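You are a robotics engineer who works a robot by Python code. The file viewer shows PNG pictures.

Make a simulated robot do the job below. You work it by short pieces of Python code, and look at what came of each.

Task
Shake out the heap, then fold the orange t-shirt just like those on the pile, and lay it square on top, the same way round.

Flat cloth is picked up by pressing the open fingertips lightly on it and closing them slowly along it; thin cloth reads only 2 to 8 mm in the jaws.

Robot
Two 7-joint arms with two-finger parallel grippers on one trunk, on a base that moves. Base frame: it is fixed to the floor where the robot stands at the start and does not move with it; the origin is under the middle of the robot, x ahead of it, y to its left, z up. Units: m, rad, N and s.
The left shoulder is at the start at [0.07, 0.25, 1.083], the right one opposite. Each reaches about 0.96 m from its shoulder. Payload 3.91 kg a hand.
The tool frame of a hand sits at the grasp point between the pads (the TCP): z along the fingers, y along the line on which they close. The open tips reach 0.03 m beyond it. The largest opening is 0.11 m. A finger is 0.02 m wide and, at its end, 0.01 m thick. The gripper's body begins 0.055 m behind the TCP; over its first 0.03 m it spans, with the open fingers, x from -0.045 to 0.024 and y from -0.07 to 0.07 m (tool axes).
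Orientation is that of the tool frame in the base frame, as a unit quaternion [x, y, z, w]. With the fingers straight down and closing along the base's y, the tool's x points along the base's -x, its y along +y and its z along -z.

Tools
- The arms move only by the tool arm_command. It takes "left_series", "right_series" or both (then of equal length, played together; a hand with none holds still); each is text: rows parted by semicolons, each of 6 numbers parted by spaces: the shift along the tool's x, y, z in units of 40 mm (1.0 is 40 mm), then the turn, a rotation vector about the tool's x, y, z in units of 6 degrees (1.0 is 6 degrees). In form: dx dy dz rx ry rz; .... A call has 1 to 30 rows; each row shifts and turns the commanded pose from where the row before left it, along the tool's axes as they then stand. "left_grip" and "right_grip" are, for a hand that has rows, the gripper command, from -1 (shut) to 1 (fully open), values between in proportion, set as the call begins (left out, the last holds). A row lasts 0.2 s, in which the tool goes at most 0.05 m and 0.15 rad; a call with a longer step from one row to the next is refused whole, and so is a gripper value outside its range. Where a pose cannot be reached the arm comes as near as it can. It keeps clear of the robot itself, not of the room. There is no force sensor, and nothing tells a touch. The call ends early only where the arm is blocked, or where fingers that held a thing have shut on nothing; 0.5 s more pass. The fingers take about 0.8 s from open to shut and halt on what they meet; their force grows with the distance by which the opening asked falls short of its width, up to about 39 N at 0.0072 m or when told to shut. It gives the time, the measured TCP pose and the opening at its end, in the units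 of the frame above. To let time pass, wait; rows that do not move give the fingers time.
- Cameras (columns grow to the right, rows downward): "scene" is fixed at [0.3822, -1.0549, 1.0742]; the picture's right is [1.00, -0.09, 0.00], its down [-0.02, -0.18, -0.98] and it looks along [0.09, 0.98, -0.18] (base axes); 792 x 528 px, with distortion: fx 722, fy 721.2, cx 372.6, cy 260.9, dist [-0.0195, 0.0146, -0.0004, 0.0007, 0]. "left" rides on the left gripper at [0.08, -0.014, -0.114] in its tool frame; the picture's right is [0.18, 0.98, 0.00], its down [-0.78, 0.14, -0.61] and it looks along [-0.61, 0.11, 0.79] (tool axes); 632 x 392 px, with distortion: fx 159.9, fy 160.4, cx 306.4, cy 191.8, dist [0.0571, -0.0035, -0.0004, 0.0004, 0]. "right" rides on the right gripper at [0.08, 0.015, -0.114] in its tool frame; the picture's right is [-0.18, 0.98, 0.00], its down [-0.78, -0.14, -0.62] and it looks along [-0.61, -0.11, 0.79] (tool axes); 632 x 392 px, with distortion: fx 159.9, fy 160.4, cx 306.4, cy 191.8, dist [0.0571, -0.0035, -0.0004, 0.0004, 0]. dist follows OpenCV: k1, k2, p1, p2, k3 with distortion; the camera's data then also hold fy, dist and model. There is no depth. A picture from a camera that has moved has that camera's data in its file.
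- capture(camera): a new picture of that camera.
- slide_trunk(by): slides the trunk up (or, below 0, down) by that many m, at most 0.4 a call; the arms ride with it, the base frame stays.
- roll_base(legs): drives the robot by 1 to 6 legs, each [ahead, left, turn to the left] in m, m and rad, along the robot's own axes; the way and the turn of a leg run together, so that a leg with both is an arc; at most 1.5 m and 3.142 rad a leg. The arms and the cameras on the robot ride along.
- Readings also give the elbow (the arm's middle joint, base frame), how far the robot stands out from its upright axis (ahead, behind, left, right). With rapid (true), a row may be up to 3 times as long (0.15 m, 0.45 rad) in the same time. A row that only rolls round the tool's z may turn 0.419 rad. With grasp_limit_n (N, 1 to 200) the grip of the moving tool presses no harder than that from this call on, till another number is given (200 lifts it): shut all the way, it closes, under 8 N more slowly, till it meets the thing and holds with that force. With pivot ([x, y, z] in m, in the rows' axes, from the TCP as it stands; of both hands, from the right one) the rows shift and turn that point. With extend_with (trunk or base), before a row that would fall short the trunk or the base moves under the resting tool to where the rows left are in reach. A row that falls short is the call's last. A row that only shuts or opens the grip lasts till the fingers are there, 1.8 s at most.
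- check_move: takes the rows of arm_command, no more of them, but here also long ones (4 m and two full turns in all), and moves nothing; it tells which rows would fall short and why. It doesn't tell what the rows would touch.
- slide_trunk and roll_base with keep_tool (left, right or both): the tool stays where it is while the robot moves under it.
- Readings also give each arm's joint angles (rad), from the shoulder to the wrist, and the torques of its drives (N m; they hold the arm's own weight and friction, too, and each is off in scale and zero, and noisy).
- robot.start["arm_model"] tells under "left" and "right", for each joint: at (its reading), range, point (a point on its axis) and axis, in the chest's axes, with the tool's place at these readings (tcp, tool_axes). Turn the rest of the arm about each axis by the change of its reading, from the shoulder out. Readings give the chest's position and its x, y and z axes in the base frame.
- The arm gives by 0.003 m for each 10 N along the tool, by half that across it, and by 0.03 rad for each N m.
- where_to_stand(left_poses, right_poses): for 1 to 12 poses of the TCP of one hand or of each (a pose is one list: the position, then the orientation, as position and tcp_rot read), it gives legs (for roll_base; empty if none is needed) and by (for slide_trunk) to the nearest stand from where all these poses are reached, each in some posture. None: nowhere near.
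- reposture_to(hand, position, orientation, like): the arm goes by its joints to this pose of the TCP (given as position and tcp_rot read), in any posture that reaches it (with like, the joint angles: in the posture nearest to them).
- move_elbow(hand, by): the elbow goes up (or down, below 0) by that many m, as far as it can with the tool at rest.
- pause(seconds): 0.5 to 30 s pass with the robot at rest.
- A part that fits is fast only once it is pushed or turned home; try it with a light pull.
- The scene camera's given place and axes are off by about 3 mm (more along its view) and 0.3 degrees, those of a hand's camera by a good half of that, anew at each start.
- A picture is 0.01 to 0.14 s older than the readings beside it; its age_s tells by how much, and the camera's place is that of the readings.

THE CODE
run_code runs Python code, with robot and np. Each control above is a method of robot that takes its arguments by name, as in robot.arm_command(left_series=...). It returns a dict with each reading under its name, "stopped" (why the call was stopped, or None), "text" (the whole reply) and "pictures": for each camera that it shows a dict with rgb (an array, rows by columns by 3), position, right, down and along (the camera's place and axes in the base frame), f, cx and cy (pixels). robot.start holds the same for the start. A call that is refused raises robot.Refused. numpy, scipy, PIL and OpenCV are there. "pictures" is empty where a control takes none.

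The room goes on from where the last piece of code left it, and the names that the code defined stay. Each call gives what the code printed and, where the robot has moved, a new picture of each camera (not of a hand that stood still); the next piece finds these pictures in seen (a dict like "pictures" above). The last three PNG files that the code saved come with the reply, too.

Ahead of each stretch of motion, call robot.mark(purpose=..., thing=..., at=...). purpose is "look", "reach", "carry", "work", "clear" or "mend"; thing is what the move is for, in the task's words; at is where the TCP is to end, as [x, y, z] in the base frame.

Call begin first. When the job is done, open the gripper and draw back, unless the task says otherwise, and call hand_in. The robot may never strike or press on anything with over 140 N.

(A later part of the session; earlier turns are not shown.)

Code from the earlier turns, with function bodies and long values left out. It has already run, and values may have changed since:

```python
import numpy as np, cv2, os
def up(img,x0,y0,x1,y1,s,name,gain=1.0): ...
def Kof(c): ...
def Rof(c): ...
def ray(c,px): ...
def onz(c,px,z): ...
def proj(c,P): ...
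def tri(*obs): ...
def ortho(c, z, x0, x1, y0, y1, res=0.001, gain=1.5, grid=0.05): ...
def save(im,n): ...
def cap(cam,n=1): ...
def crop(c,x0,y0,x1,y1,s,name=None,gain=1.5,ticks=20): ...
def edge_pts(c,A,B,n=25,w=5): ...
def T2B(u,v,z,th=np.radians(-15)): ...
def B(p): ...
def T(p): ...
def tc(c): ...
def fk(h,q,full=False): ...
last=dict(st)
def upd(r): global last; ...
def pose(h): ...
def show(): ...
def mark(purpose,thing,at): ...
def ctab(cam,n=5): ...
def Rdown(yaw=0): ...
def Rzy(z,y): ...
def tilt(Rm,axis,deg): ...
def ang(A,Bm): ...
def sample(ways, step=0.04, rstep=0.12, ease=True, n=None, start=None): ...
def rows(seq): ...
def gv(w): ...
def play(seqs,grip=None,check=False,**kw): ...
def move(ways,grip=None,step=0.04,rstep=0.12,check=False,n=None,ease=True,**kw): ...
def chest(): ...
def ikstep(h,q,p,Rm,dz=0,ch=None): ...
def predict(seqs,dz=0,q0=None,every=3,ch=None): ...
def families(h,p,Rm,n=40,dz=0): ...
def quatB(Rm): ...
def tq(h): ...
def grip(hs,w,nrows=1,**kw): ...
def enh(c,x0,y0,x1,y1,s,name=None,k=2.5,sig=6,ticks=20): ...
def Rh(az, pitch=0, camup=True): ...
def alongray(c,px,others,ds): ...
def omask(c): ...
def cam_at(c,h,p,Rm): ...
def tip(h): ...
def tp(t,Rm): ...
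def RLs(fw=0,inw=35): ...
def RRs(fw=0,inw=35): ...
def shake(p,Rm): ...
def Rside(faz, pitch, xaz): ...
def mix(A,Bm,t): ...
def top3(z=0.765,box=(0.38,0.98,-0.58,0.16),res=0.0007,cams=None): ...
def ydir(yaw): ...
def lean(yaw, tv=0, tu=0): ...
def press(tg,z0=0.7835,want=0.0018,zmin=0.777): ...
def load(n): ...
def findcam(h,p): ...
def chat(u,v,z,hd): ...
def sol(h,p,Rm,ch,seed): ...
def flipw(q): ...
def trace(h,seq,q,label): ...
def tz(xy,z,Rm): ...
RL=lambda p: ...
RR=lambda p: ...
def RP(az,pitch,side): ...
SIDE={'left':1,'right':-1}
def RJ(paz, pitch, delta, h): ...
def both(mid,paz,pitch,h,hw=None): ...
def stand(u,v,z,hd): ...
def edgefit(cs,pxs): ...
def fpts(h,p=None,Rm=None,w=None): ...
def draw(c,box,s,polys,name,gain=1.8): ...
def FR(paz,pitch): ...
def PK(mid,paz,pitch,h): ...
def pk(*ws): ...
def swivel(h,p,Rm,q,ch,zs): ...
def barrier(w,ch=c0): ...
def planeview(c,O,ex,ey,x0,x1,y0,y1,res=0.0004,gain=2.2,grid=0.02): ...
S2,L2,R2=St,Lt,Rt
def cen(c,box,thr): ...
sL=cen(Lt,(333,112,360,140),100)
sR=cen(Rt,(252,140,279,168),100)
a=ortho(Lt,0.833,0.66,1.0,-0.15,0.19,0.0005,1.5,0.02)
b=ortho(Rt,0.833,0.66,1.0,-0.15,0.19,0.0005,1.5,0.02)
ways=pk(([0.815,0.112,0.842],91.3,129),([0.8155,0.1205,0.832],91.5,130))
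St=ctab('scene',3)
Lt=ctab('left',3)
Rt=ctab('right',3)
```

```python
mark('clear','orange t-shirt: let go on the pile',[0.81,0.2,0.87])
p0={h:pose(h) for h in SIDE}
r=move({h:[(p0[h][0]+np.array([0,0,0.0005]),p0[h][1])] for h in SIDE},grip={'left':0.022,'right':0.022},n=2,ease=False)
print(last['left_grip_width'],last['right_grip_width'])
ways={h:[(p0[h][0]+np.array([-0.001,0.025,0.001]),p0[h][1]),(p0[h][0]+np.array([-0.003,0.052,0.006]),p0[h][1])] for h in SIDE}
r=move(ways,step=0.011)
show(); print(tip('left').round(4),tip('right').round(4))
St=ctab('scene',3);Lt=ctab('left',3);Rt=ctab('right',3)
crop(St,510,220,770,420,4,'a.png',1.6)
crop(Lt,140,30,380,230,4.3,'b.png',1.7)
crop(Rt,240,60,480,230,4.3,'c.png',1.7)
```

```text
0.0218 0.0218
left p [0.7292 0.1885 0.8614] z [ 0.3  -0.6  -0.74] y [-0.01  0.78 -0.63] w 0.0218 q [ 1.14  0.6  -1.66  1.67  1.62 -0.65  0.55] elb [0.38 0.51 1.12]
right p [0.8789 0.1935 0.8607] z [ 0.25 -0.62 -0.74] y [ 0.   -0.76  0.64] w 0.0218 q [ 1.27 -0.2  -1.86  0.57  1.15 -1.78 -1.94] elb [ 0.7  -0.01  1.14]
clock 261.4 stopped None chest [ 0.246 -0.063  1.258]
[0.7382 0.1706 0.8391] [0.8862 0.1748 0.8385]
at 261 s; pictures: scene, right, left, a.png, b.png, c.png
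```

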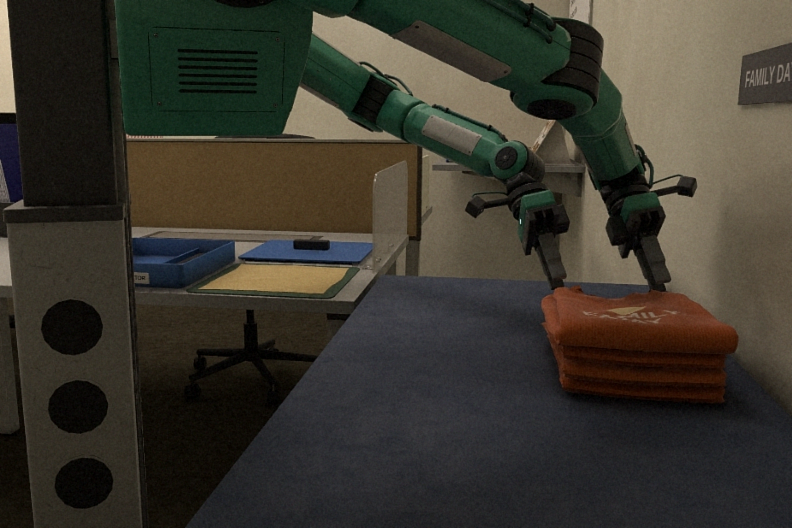

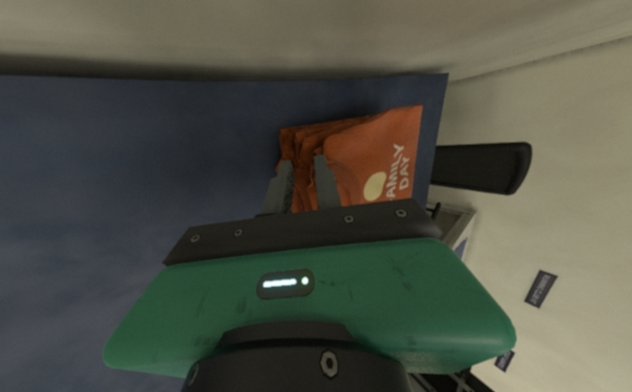

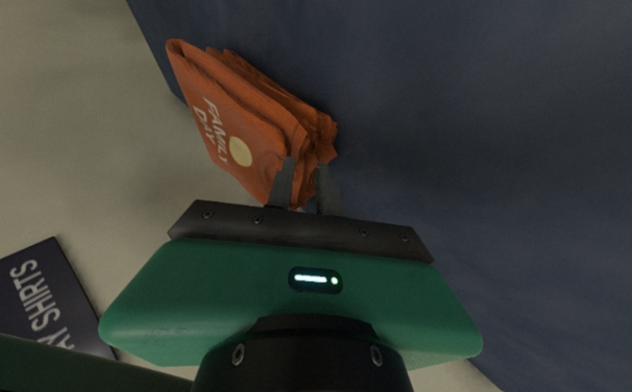

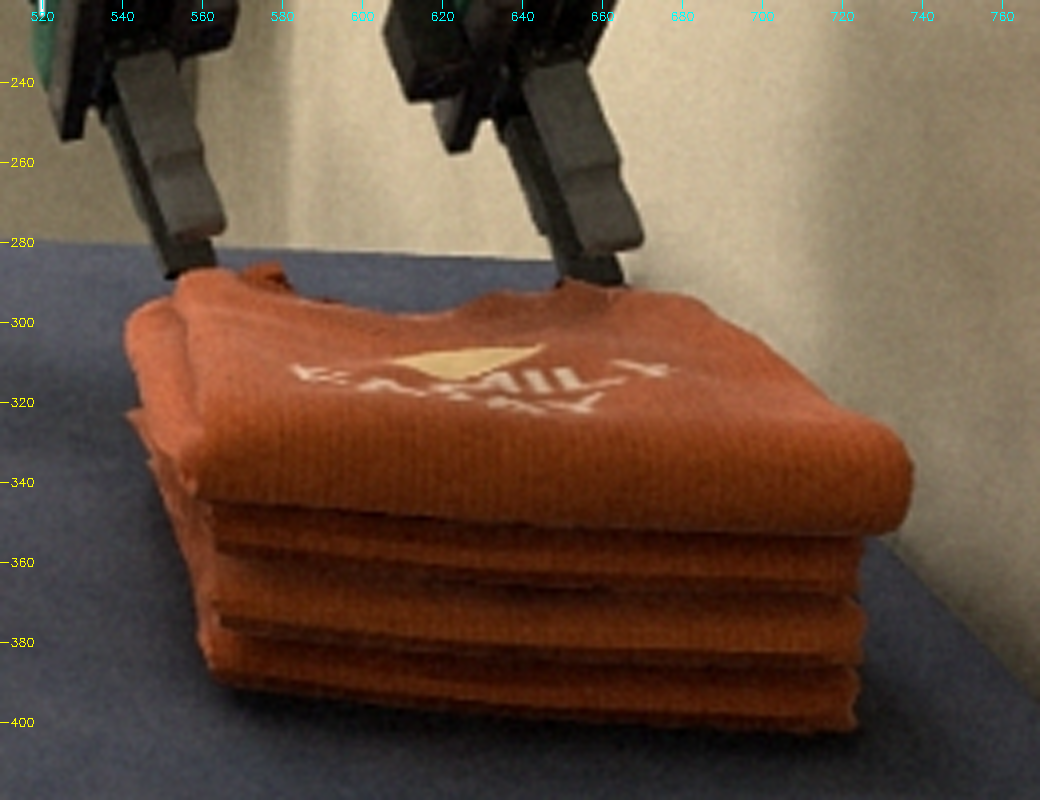

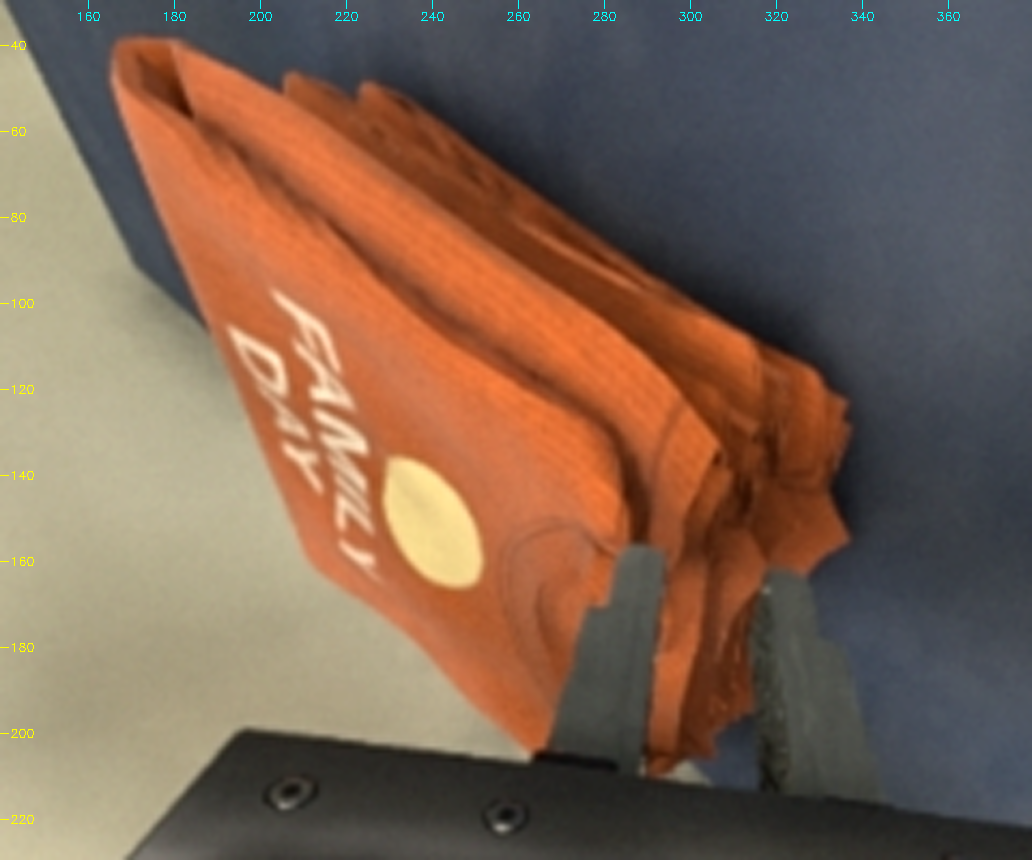

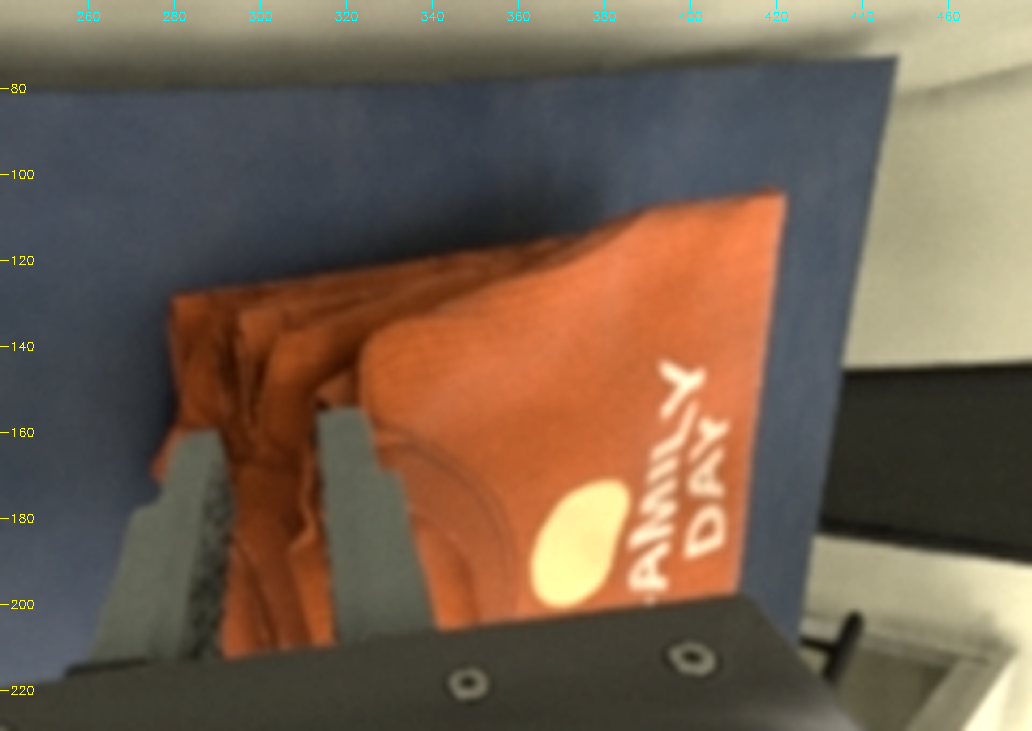

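```python
mark('clear','orange t-shirt on the pile',[0.79,0.08,1.04])
ways=pk(([0.808,0.172,0.885],91,124),([0.80,0.135,0.96],91,110),([0.79,0.08,1.01],90,97))
r=move(ways,check=True)
if 'every row' in r['text']: r=move(ways,grip={'left':0.11,'right':0.11},step=0.03,grasp_limit_n=200)
show()
St=ctab('scene');Lt=ctab('left');Rt=ctab('right')
crop(St,510,250,770,420,4,'a.png',1.6)
a=ortho(Lt,0.836,0.67,0.96,-0.12,0.2,0.00045,1.5,0.02); b=ortho(Rt,0.836,0.67,0.96,-0.12,0.2,0.00045,1.5,0.02)
save(np.hstack([a,b]),'b.png')
save(np.hstack([enh(Lt,210,40,400,210,4,None,k=1.2),enh(Rt,210,60,400,230,4,None,k=1.2)]),'c.png')
```

```text
7 rows; every row is in reach
left p [0.7097 0.0825 1.0387] z [ 0.29 -0.11 -0.95] y [ 0.01  0.99 -0.11] w 0.11 q [ 1.63  0.28 -1.73  1.96  1.31 -1.23  1.31] elb [0.51 0.44 1.28]
right p [0.8551 0.0821 1.0386] z [ 0.23 -0.13 -0.96] y [-0.01 -0.99  0.13] w 0.11 q [ 1.51  0.5  -1.58  1.7   1.28 -1.69 -1.51] elb [ 0.81 -0.26  1.24]
clock 264.4 stopped None chest [ 0.247 -0.065  1.259]
at 264 s; pictures: scene, right, left, a.png, b.png, c.png
```

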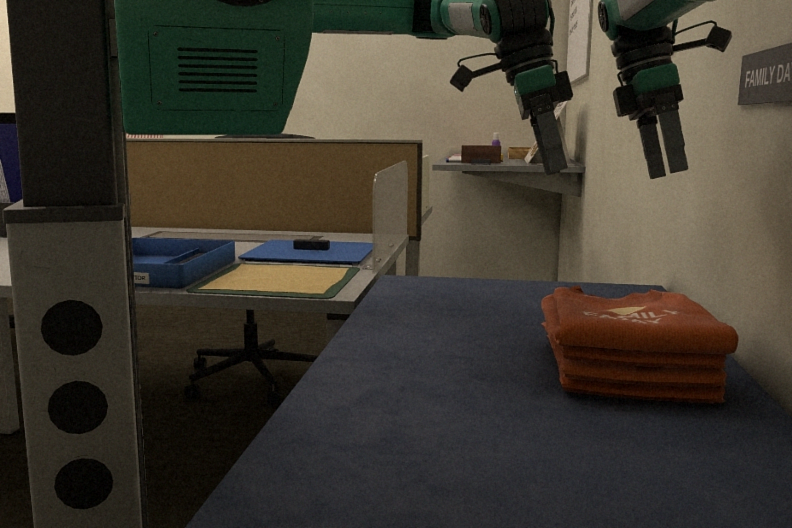

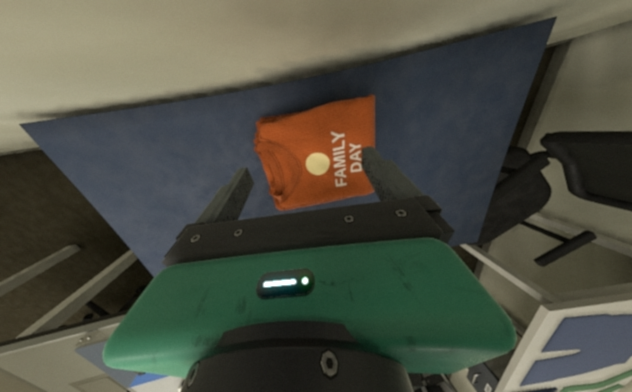

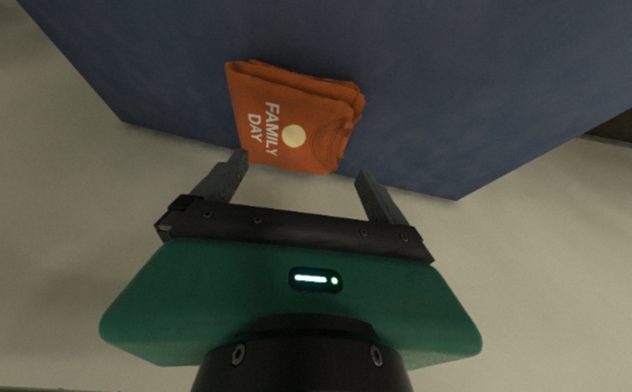

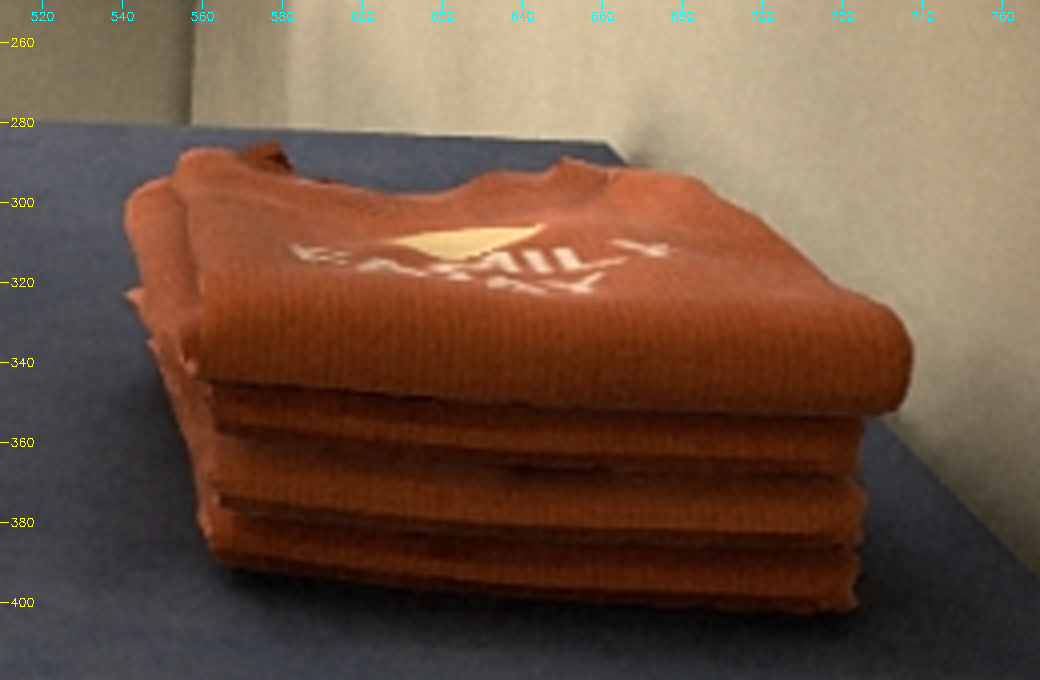

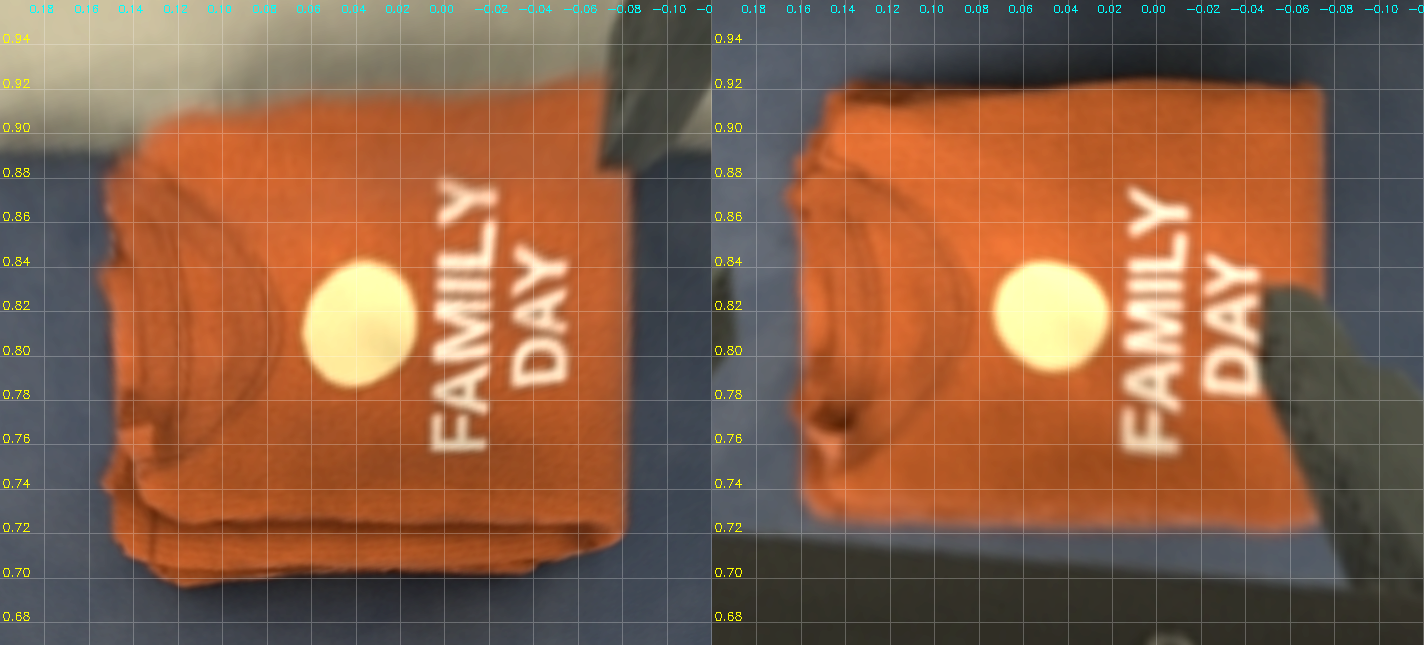

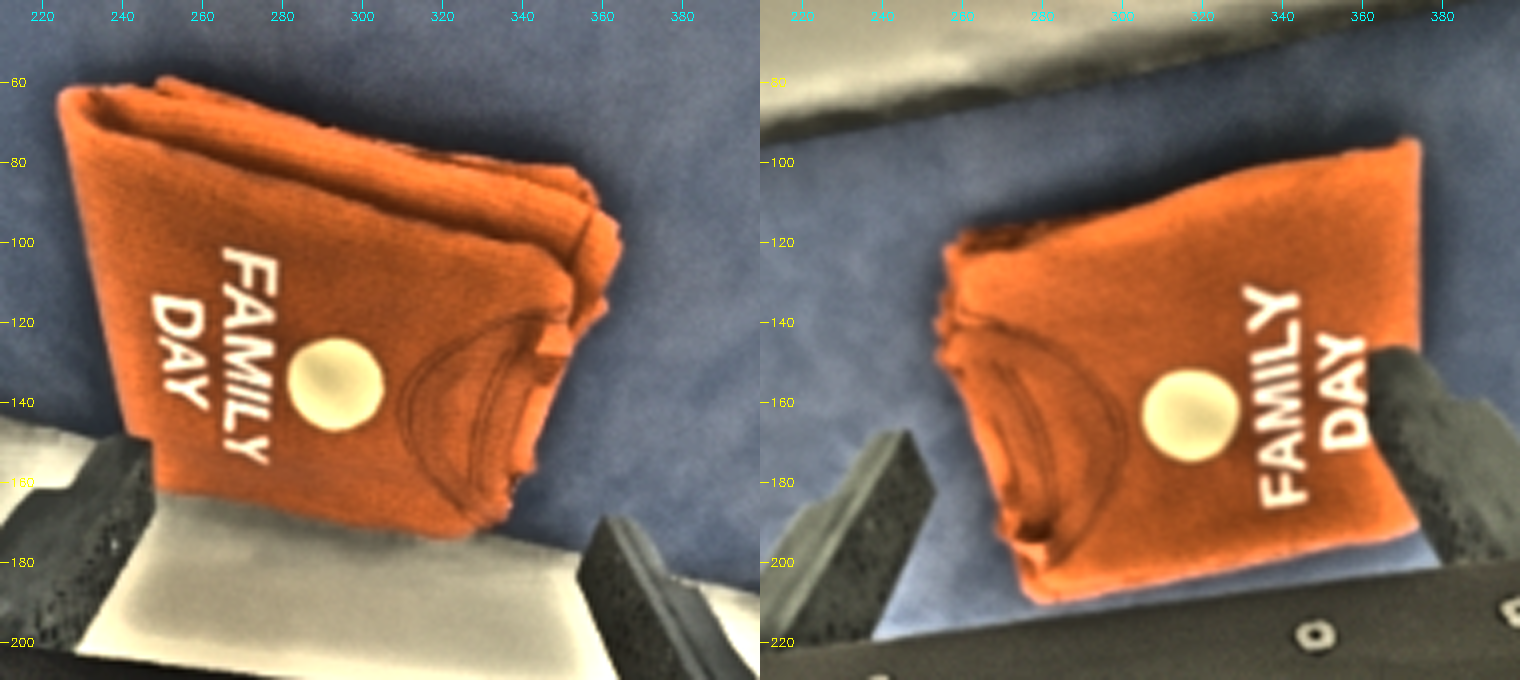

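```python
S0=robot.start['pictures']['scene']
save(np.vstack([crop(S0,510,260,770,420,3.6,None,1.6),crop(St,510,260,770,420,3.6,None,1.6)]),'a.png')
save(np.hstack([crop(S0,130,130,470,420,2,None,1.5),crop(St,130,130,470,420,2,None,1.5)]),'c.png')
a=ortho(R2,0.812,0.69,0.95,-0.11,0.19,0.00045,1.4,0.02); b=ortho(Rt,0.836,0.69,0.95,-0.11,0.19,0.00045,1.4,0.02)
save(np.hstack([a,b]),'b.png')
nL=cen(Lt,(279,122,308,150),100); nR=cen(Rt,(303,150,332,178),100)
print('new sun',onz(Lt,nL[0],0.836).round(3),onz(Rt,nR[0],0.836).round(3),'pile sun',onz(L2,sL[0],0.812).round(3),onz(R2,sR[0],0.812).round(3))
print('new sun height',tri((Lt,nL[0]),(Rt,nR[0])),'old',tri((L2,sL[0]),(R2,sR[0])))
```

```text
new sun [0.812 0.038 0.836] [0.819 0.048 0.836] pile sun [0.809 0.047 0.812] [0.821 0.057 0.812]
new sun height (array([0.8168, 0.0421, 0.8293]), [0.0048, 0.0048]) old (array([0.8182, 0.0566, 0.7975]), [0.0053, 0.0053])
at 264 s; pictures: a.png, c.png, b.png
```

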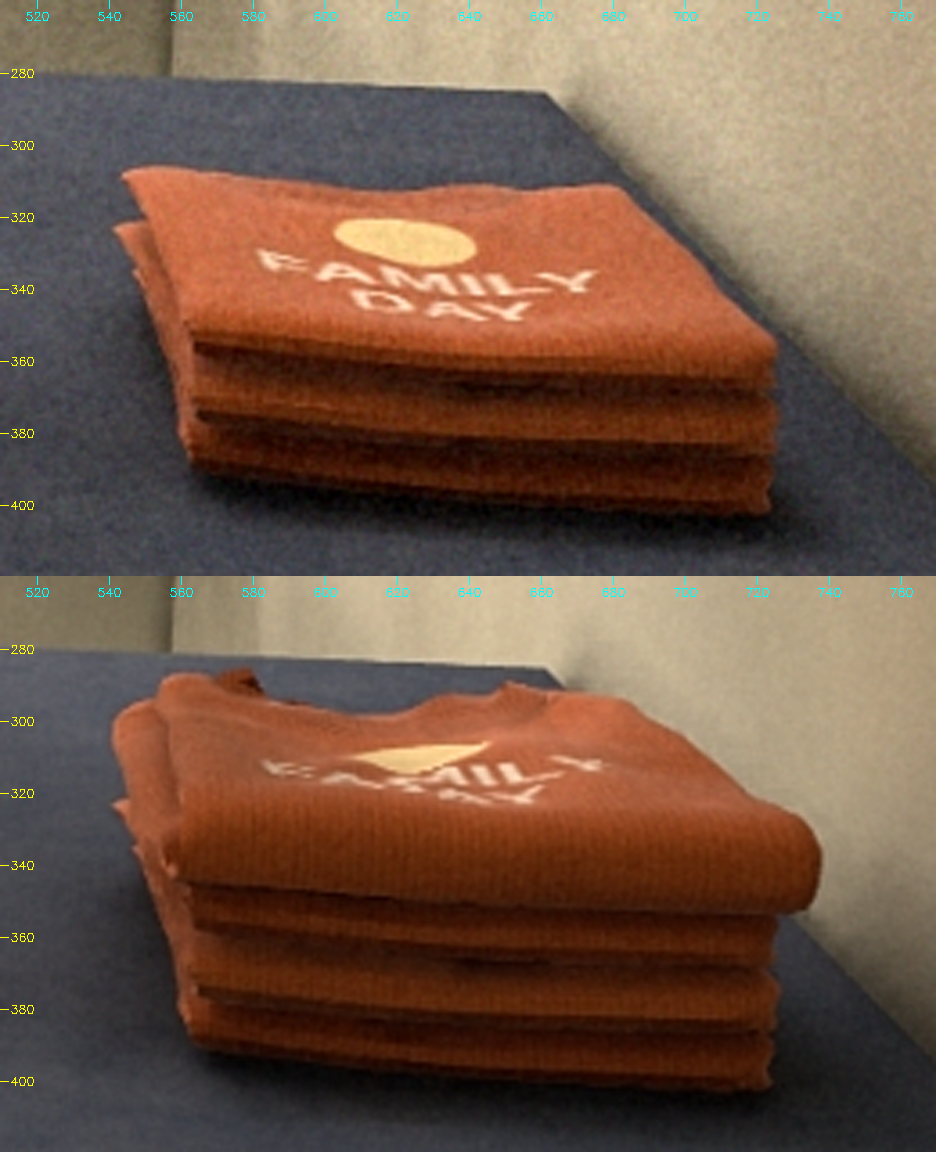

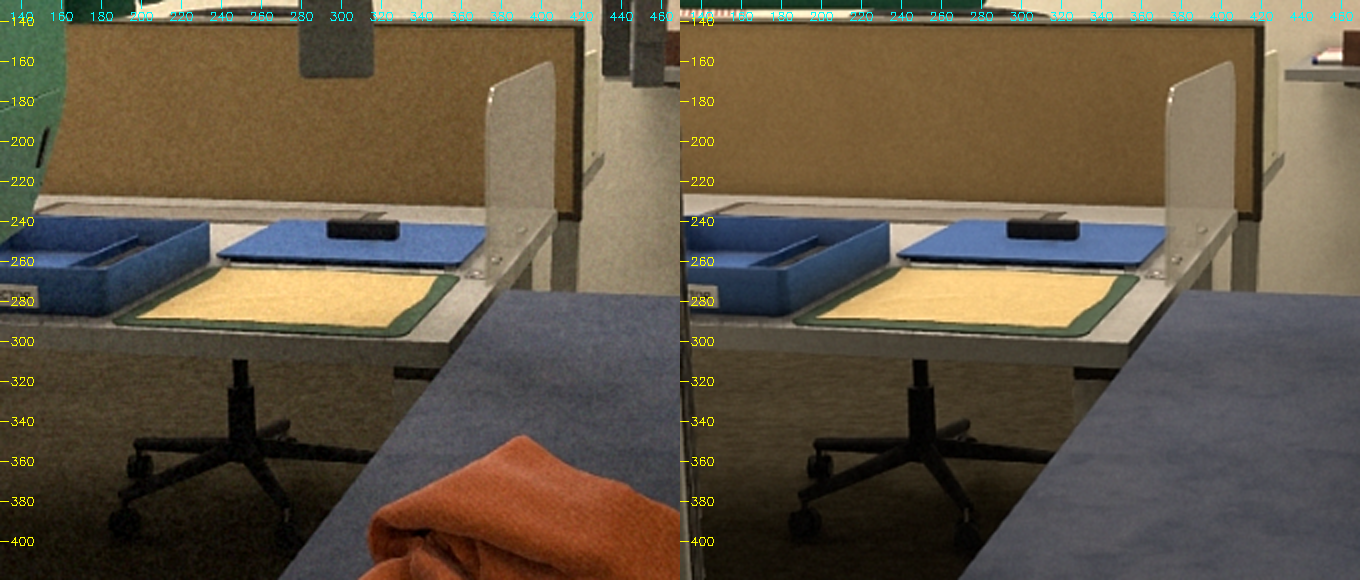

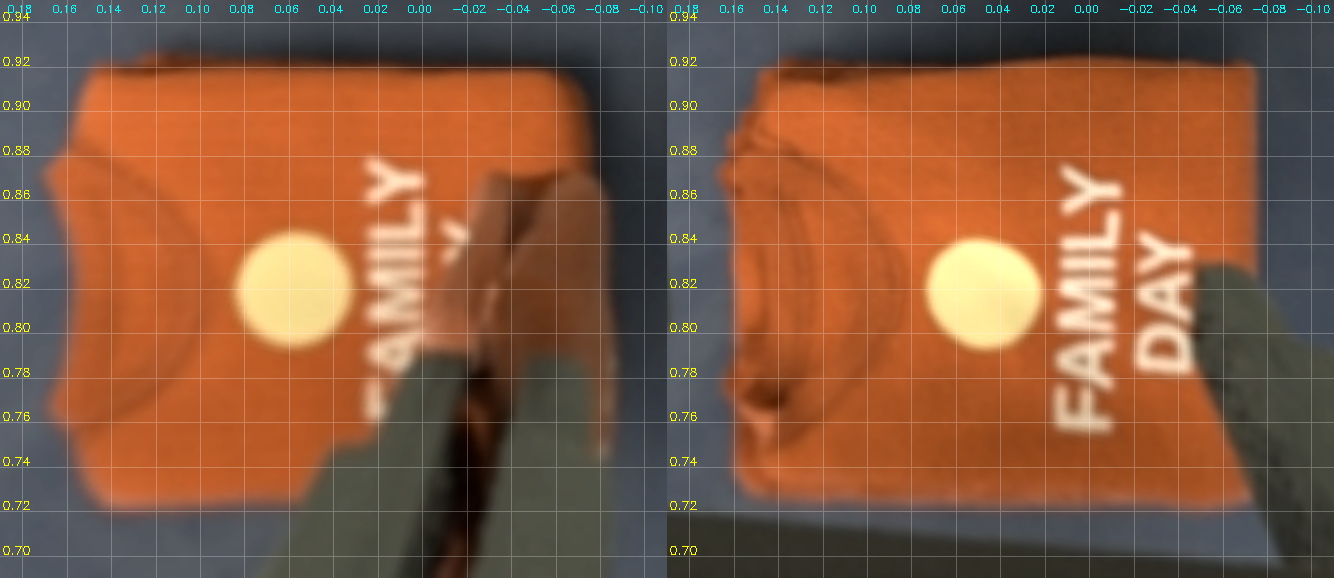

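Request:
hand_in()

```text
Handed in.
```

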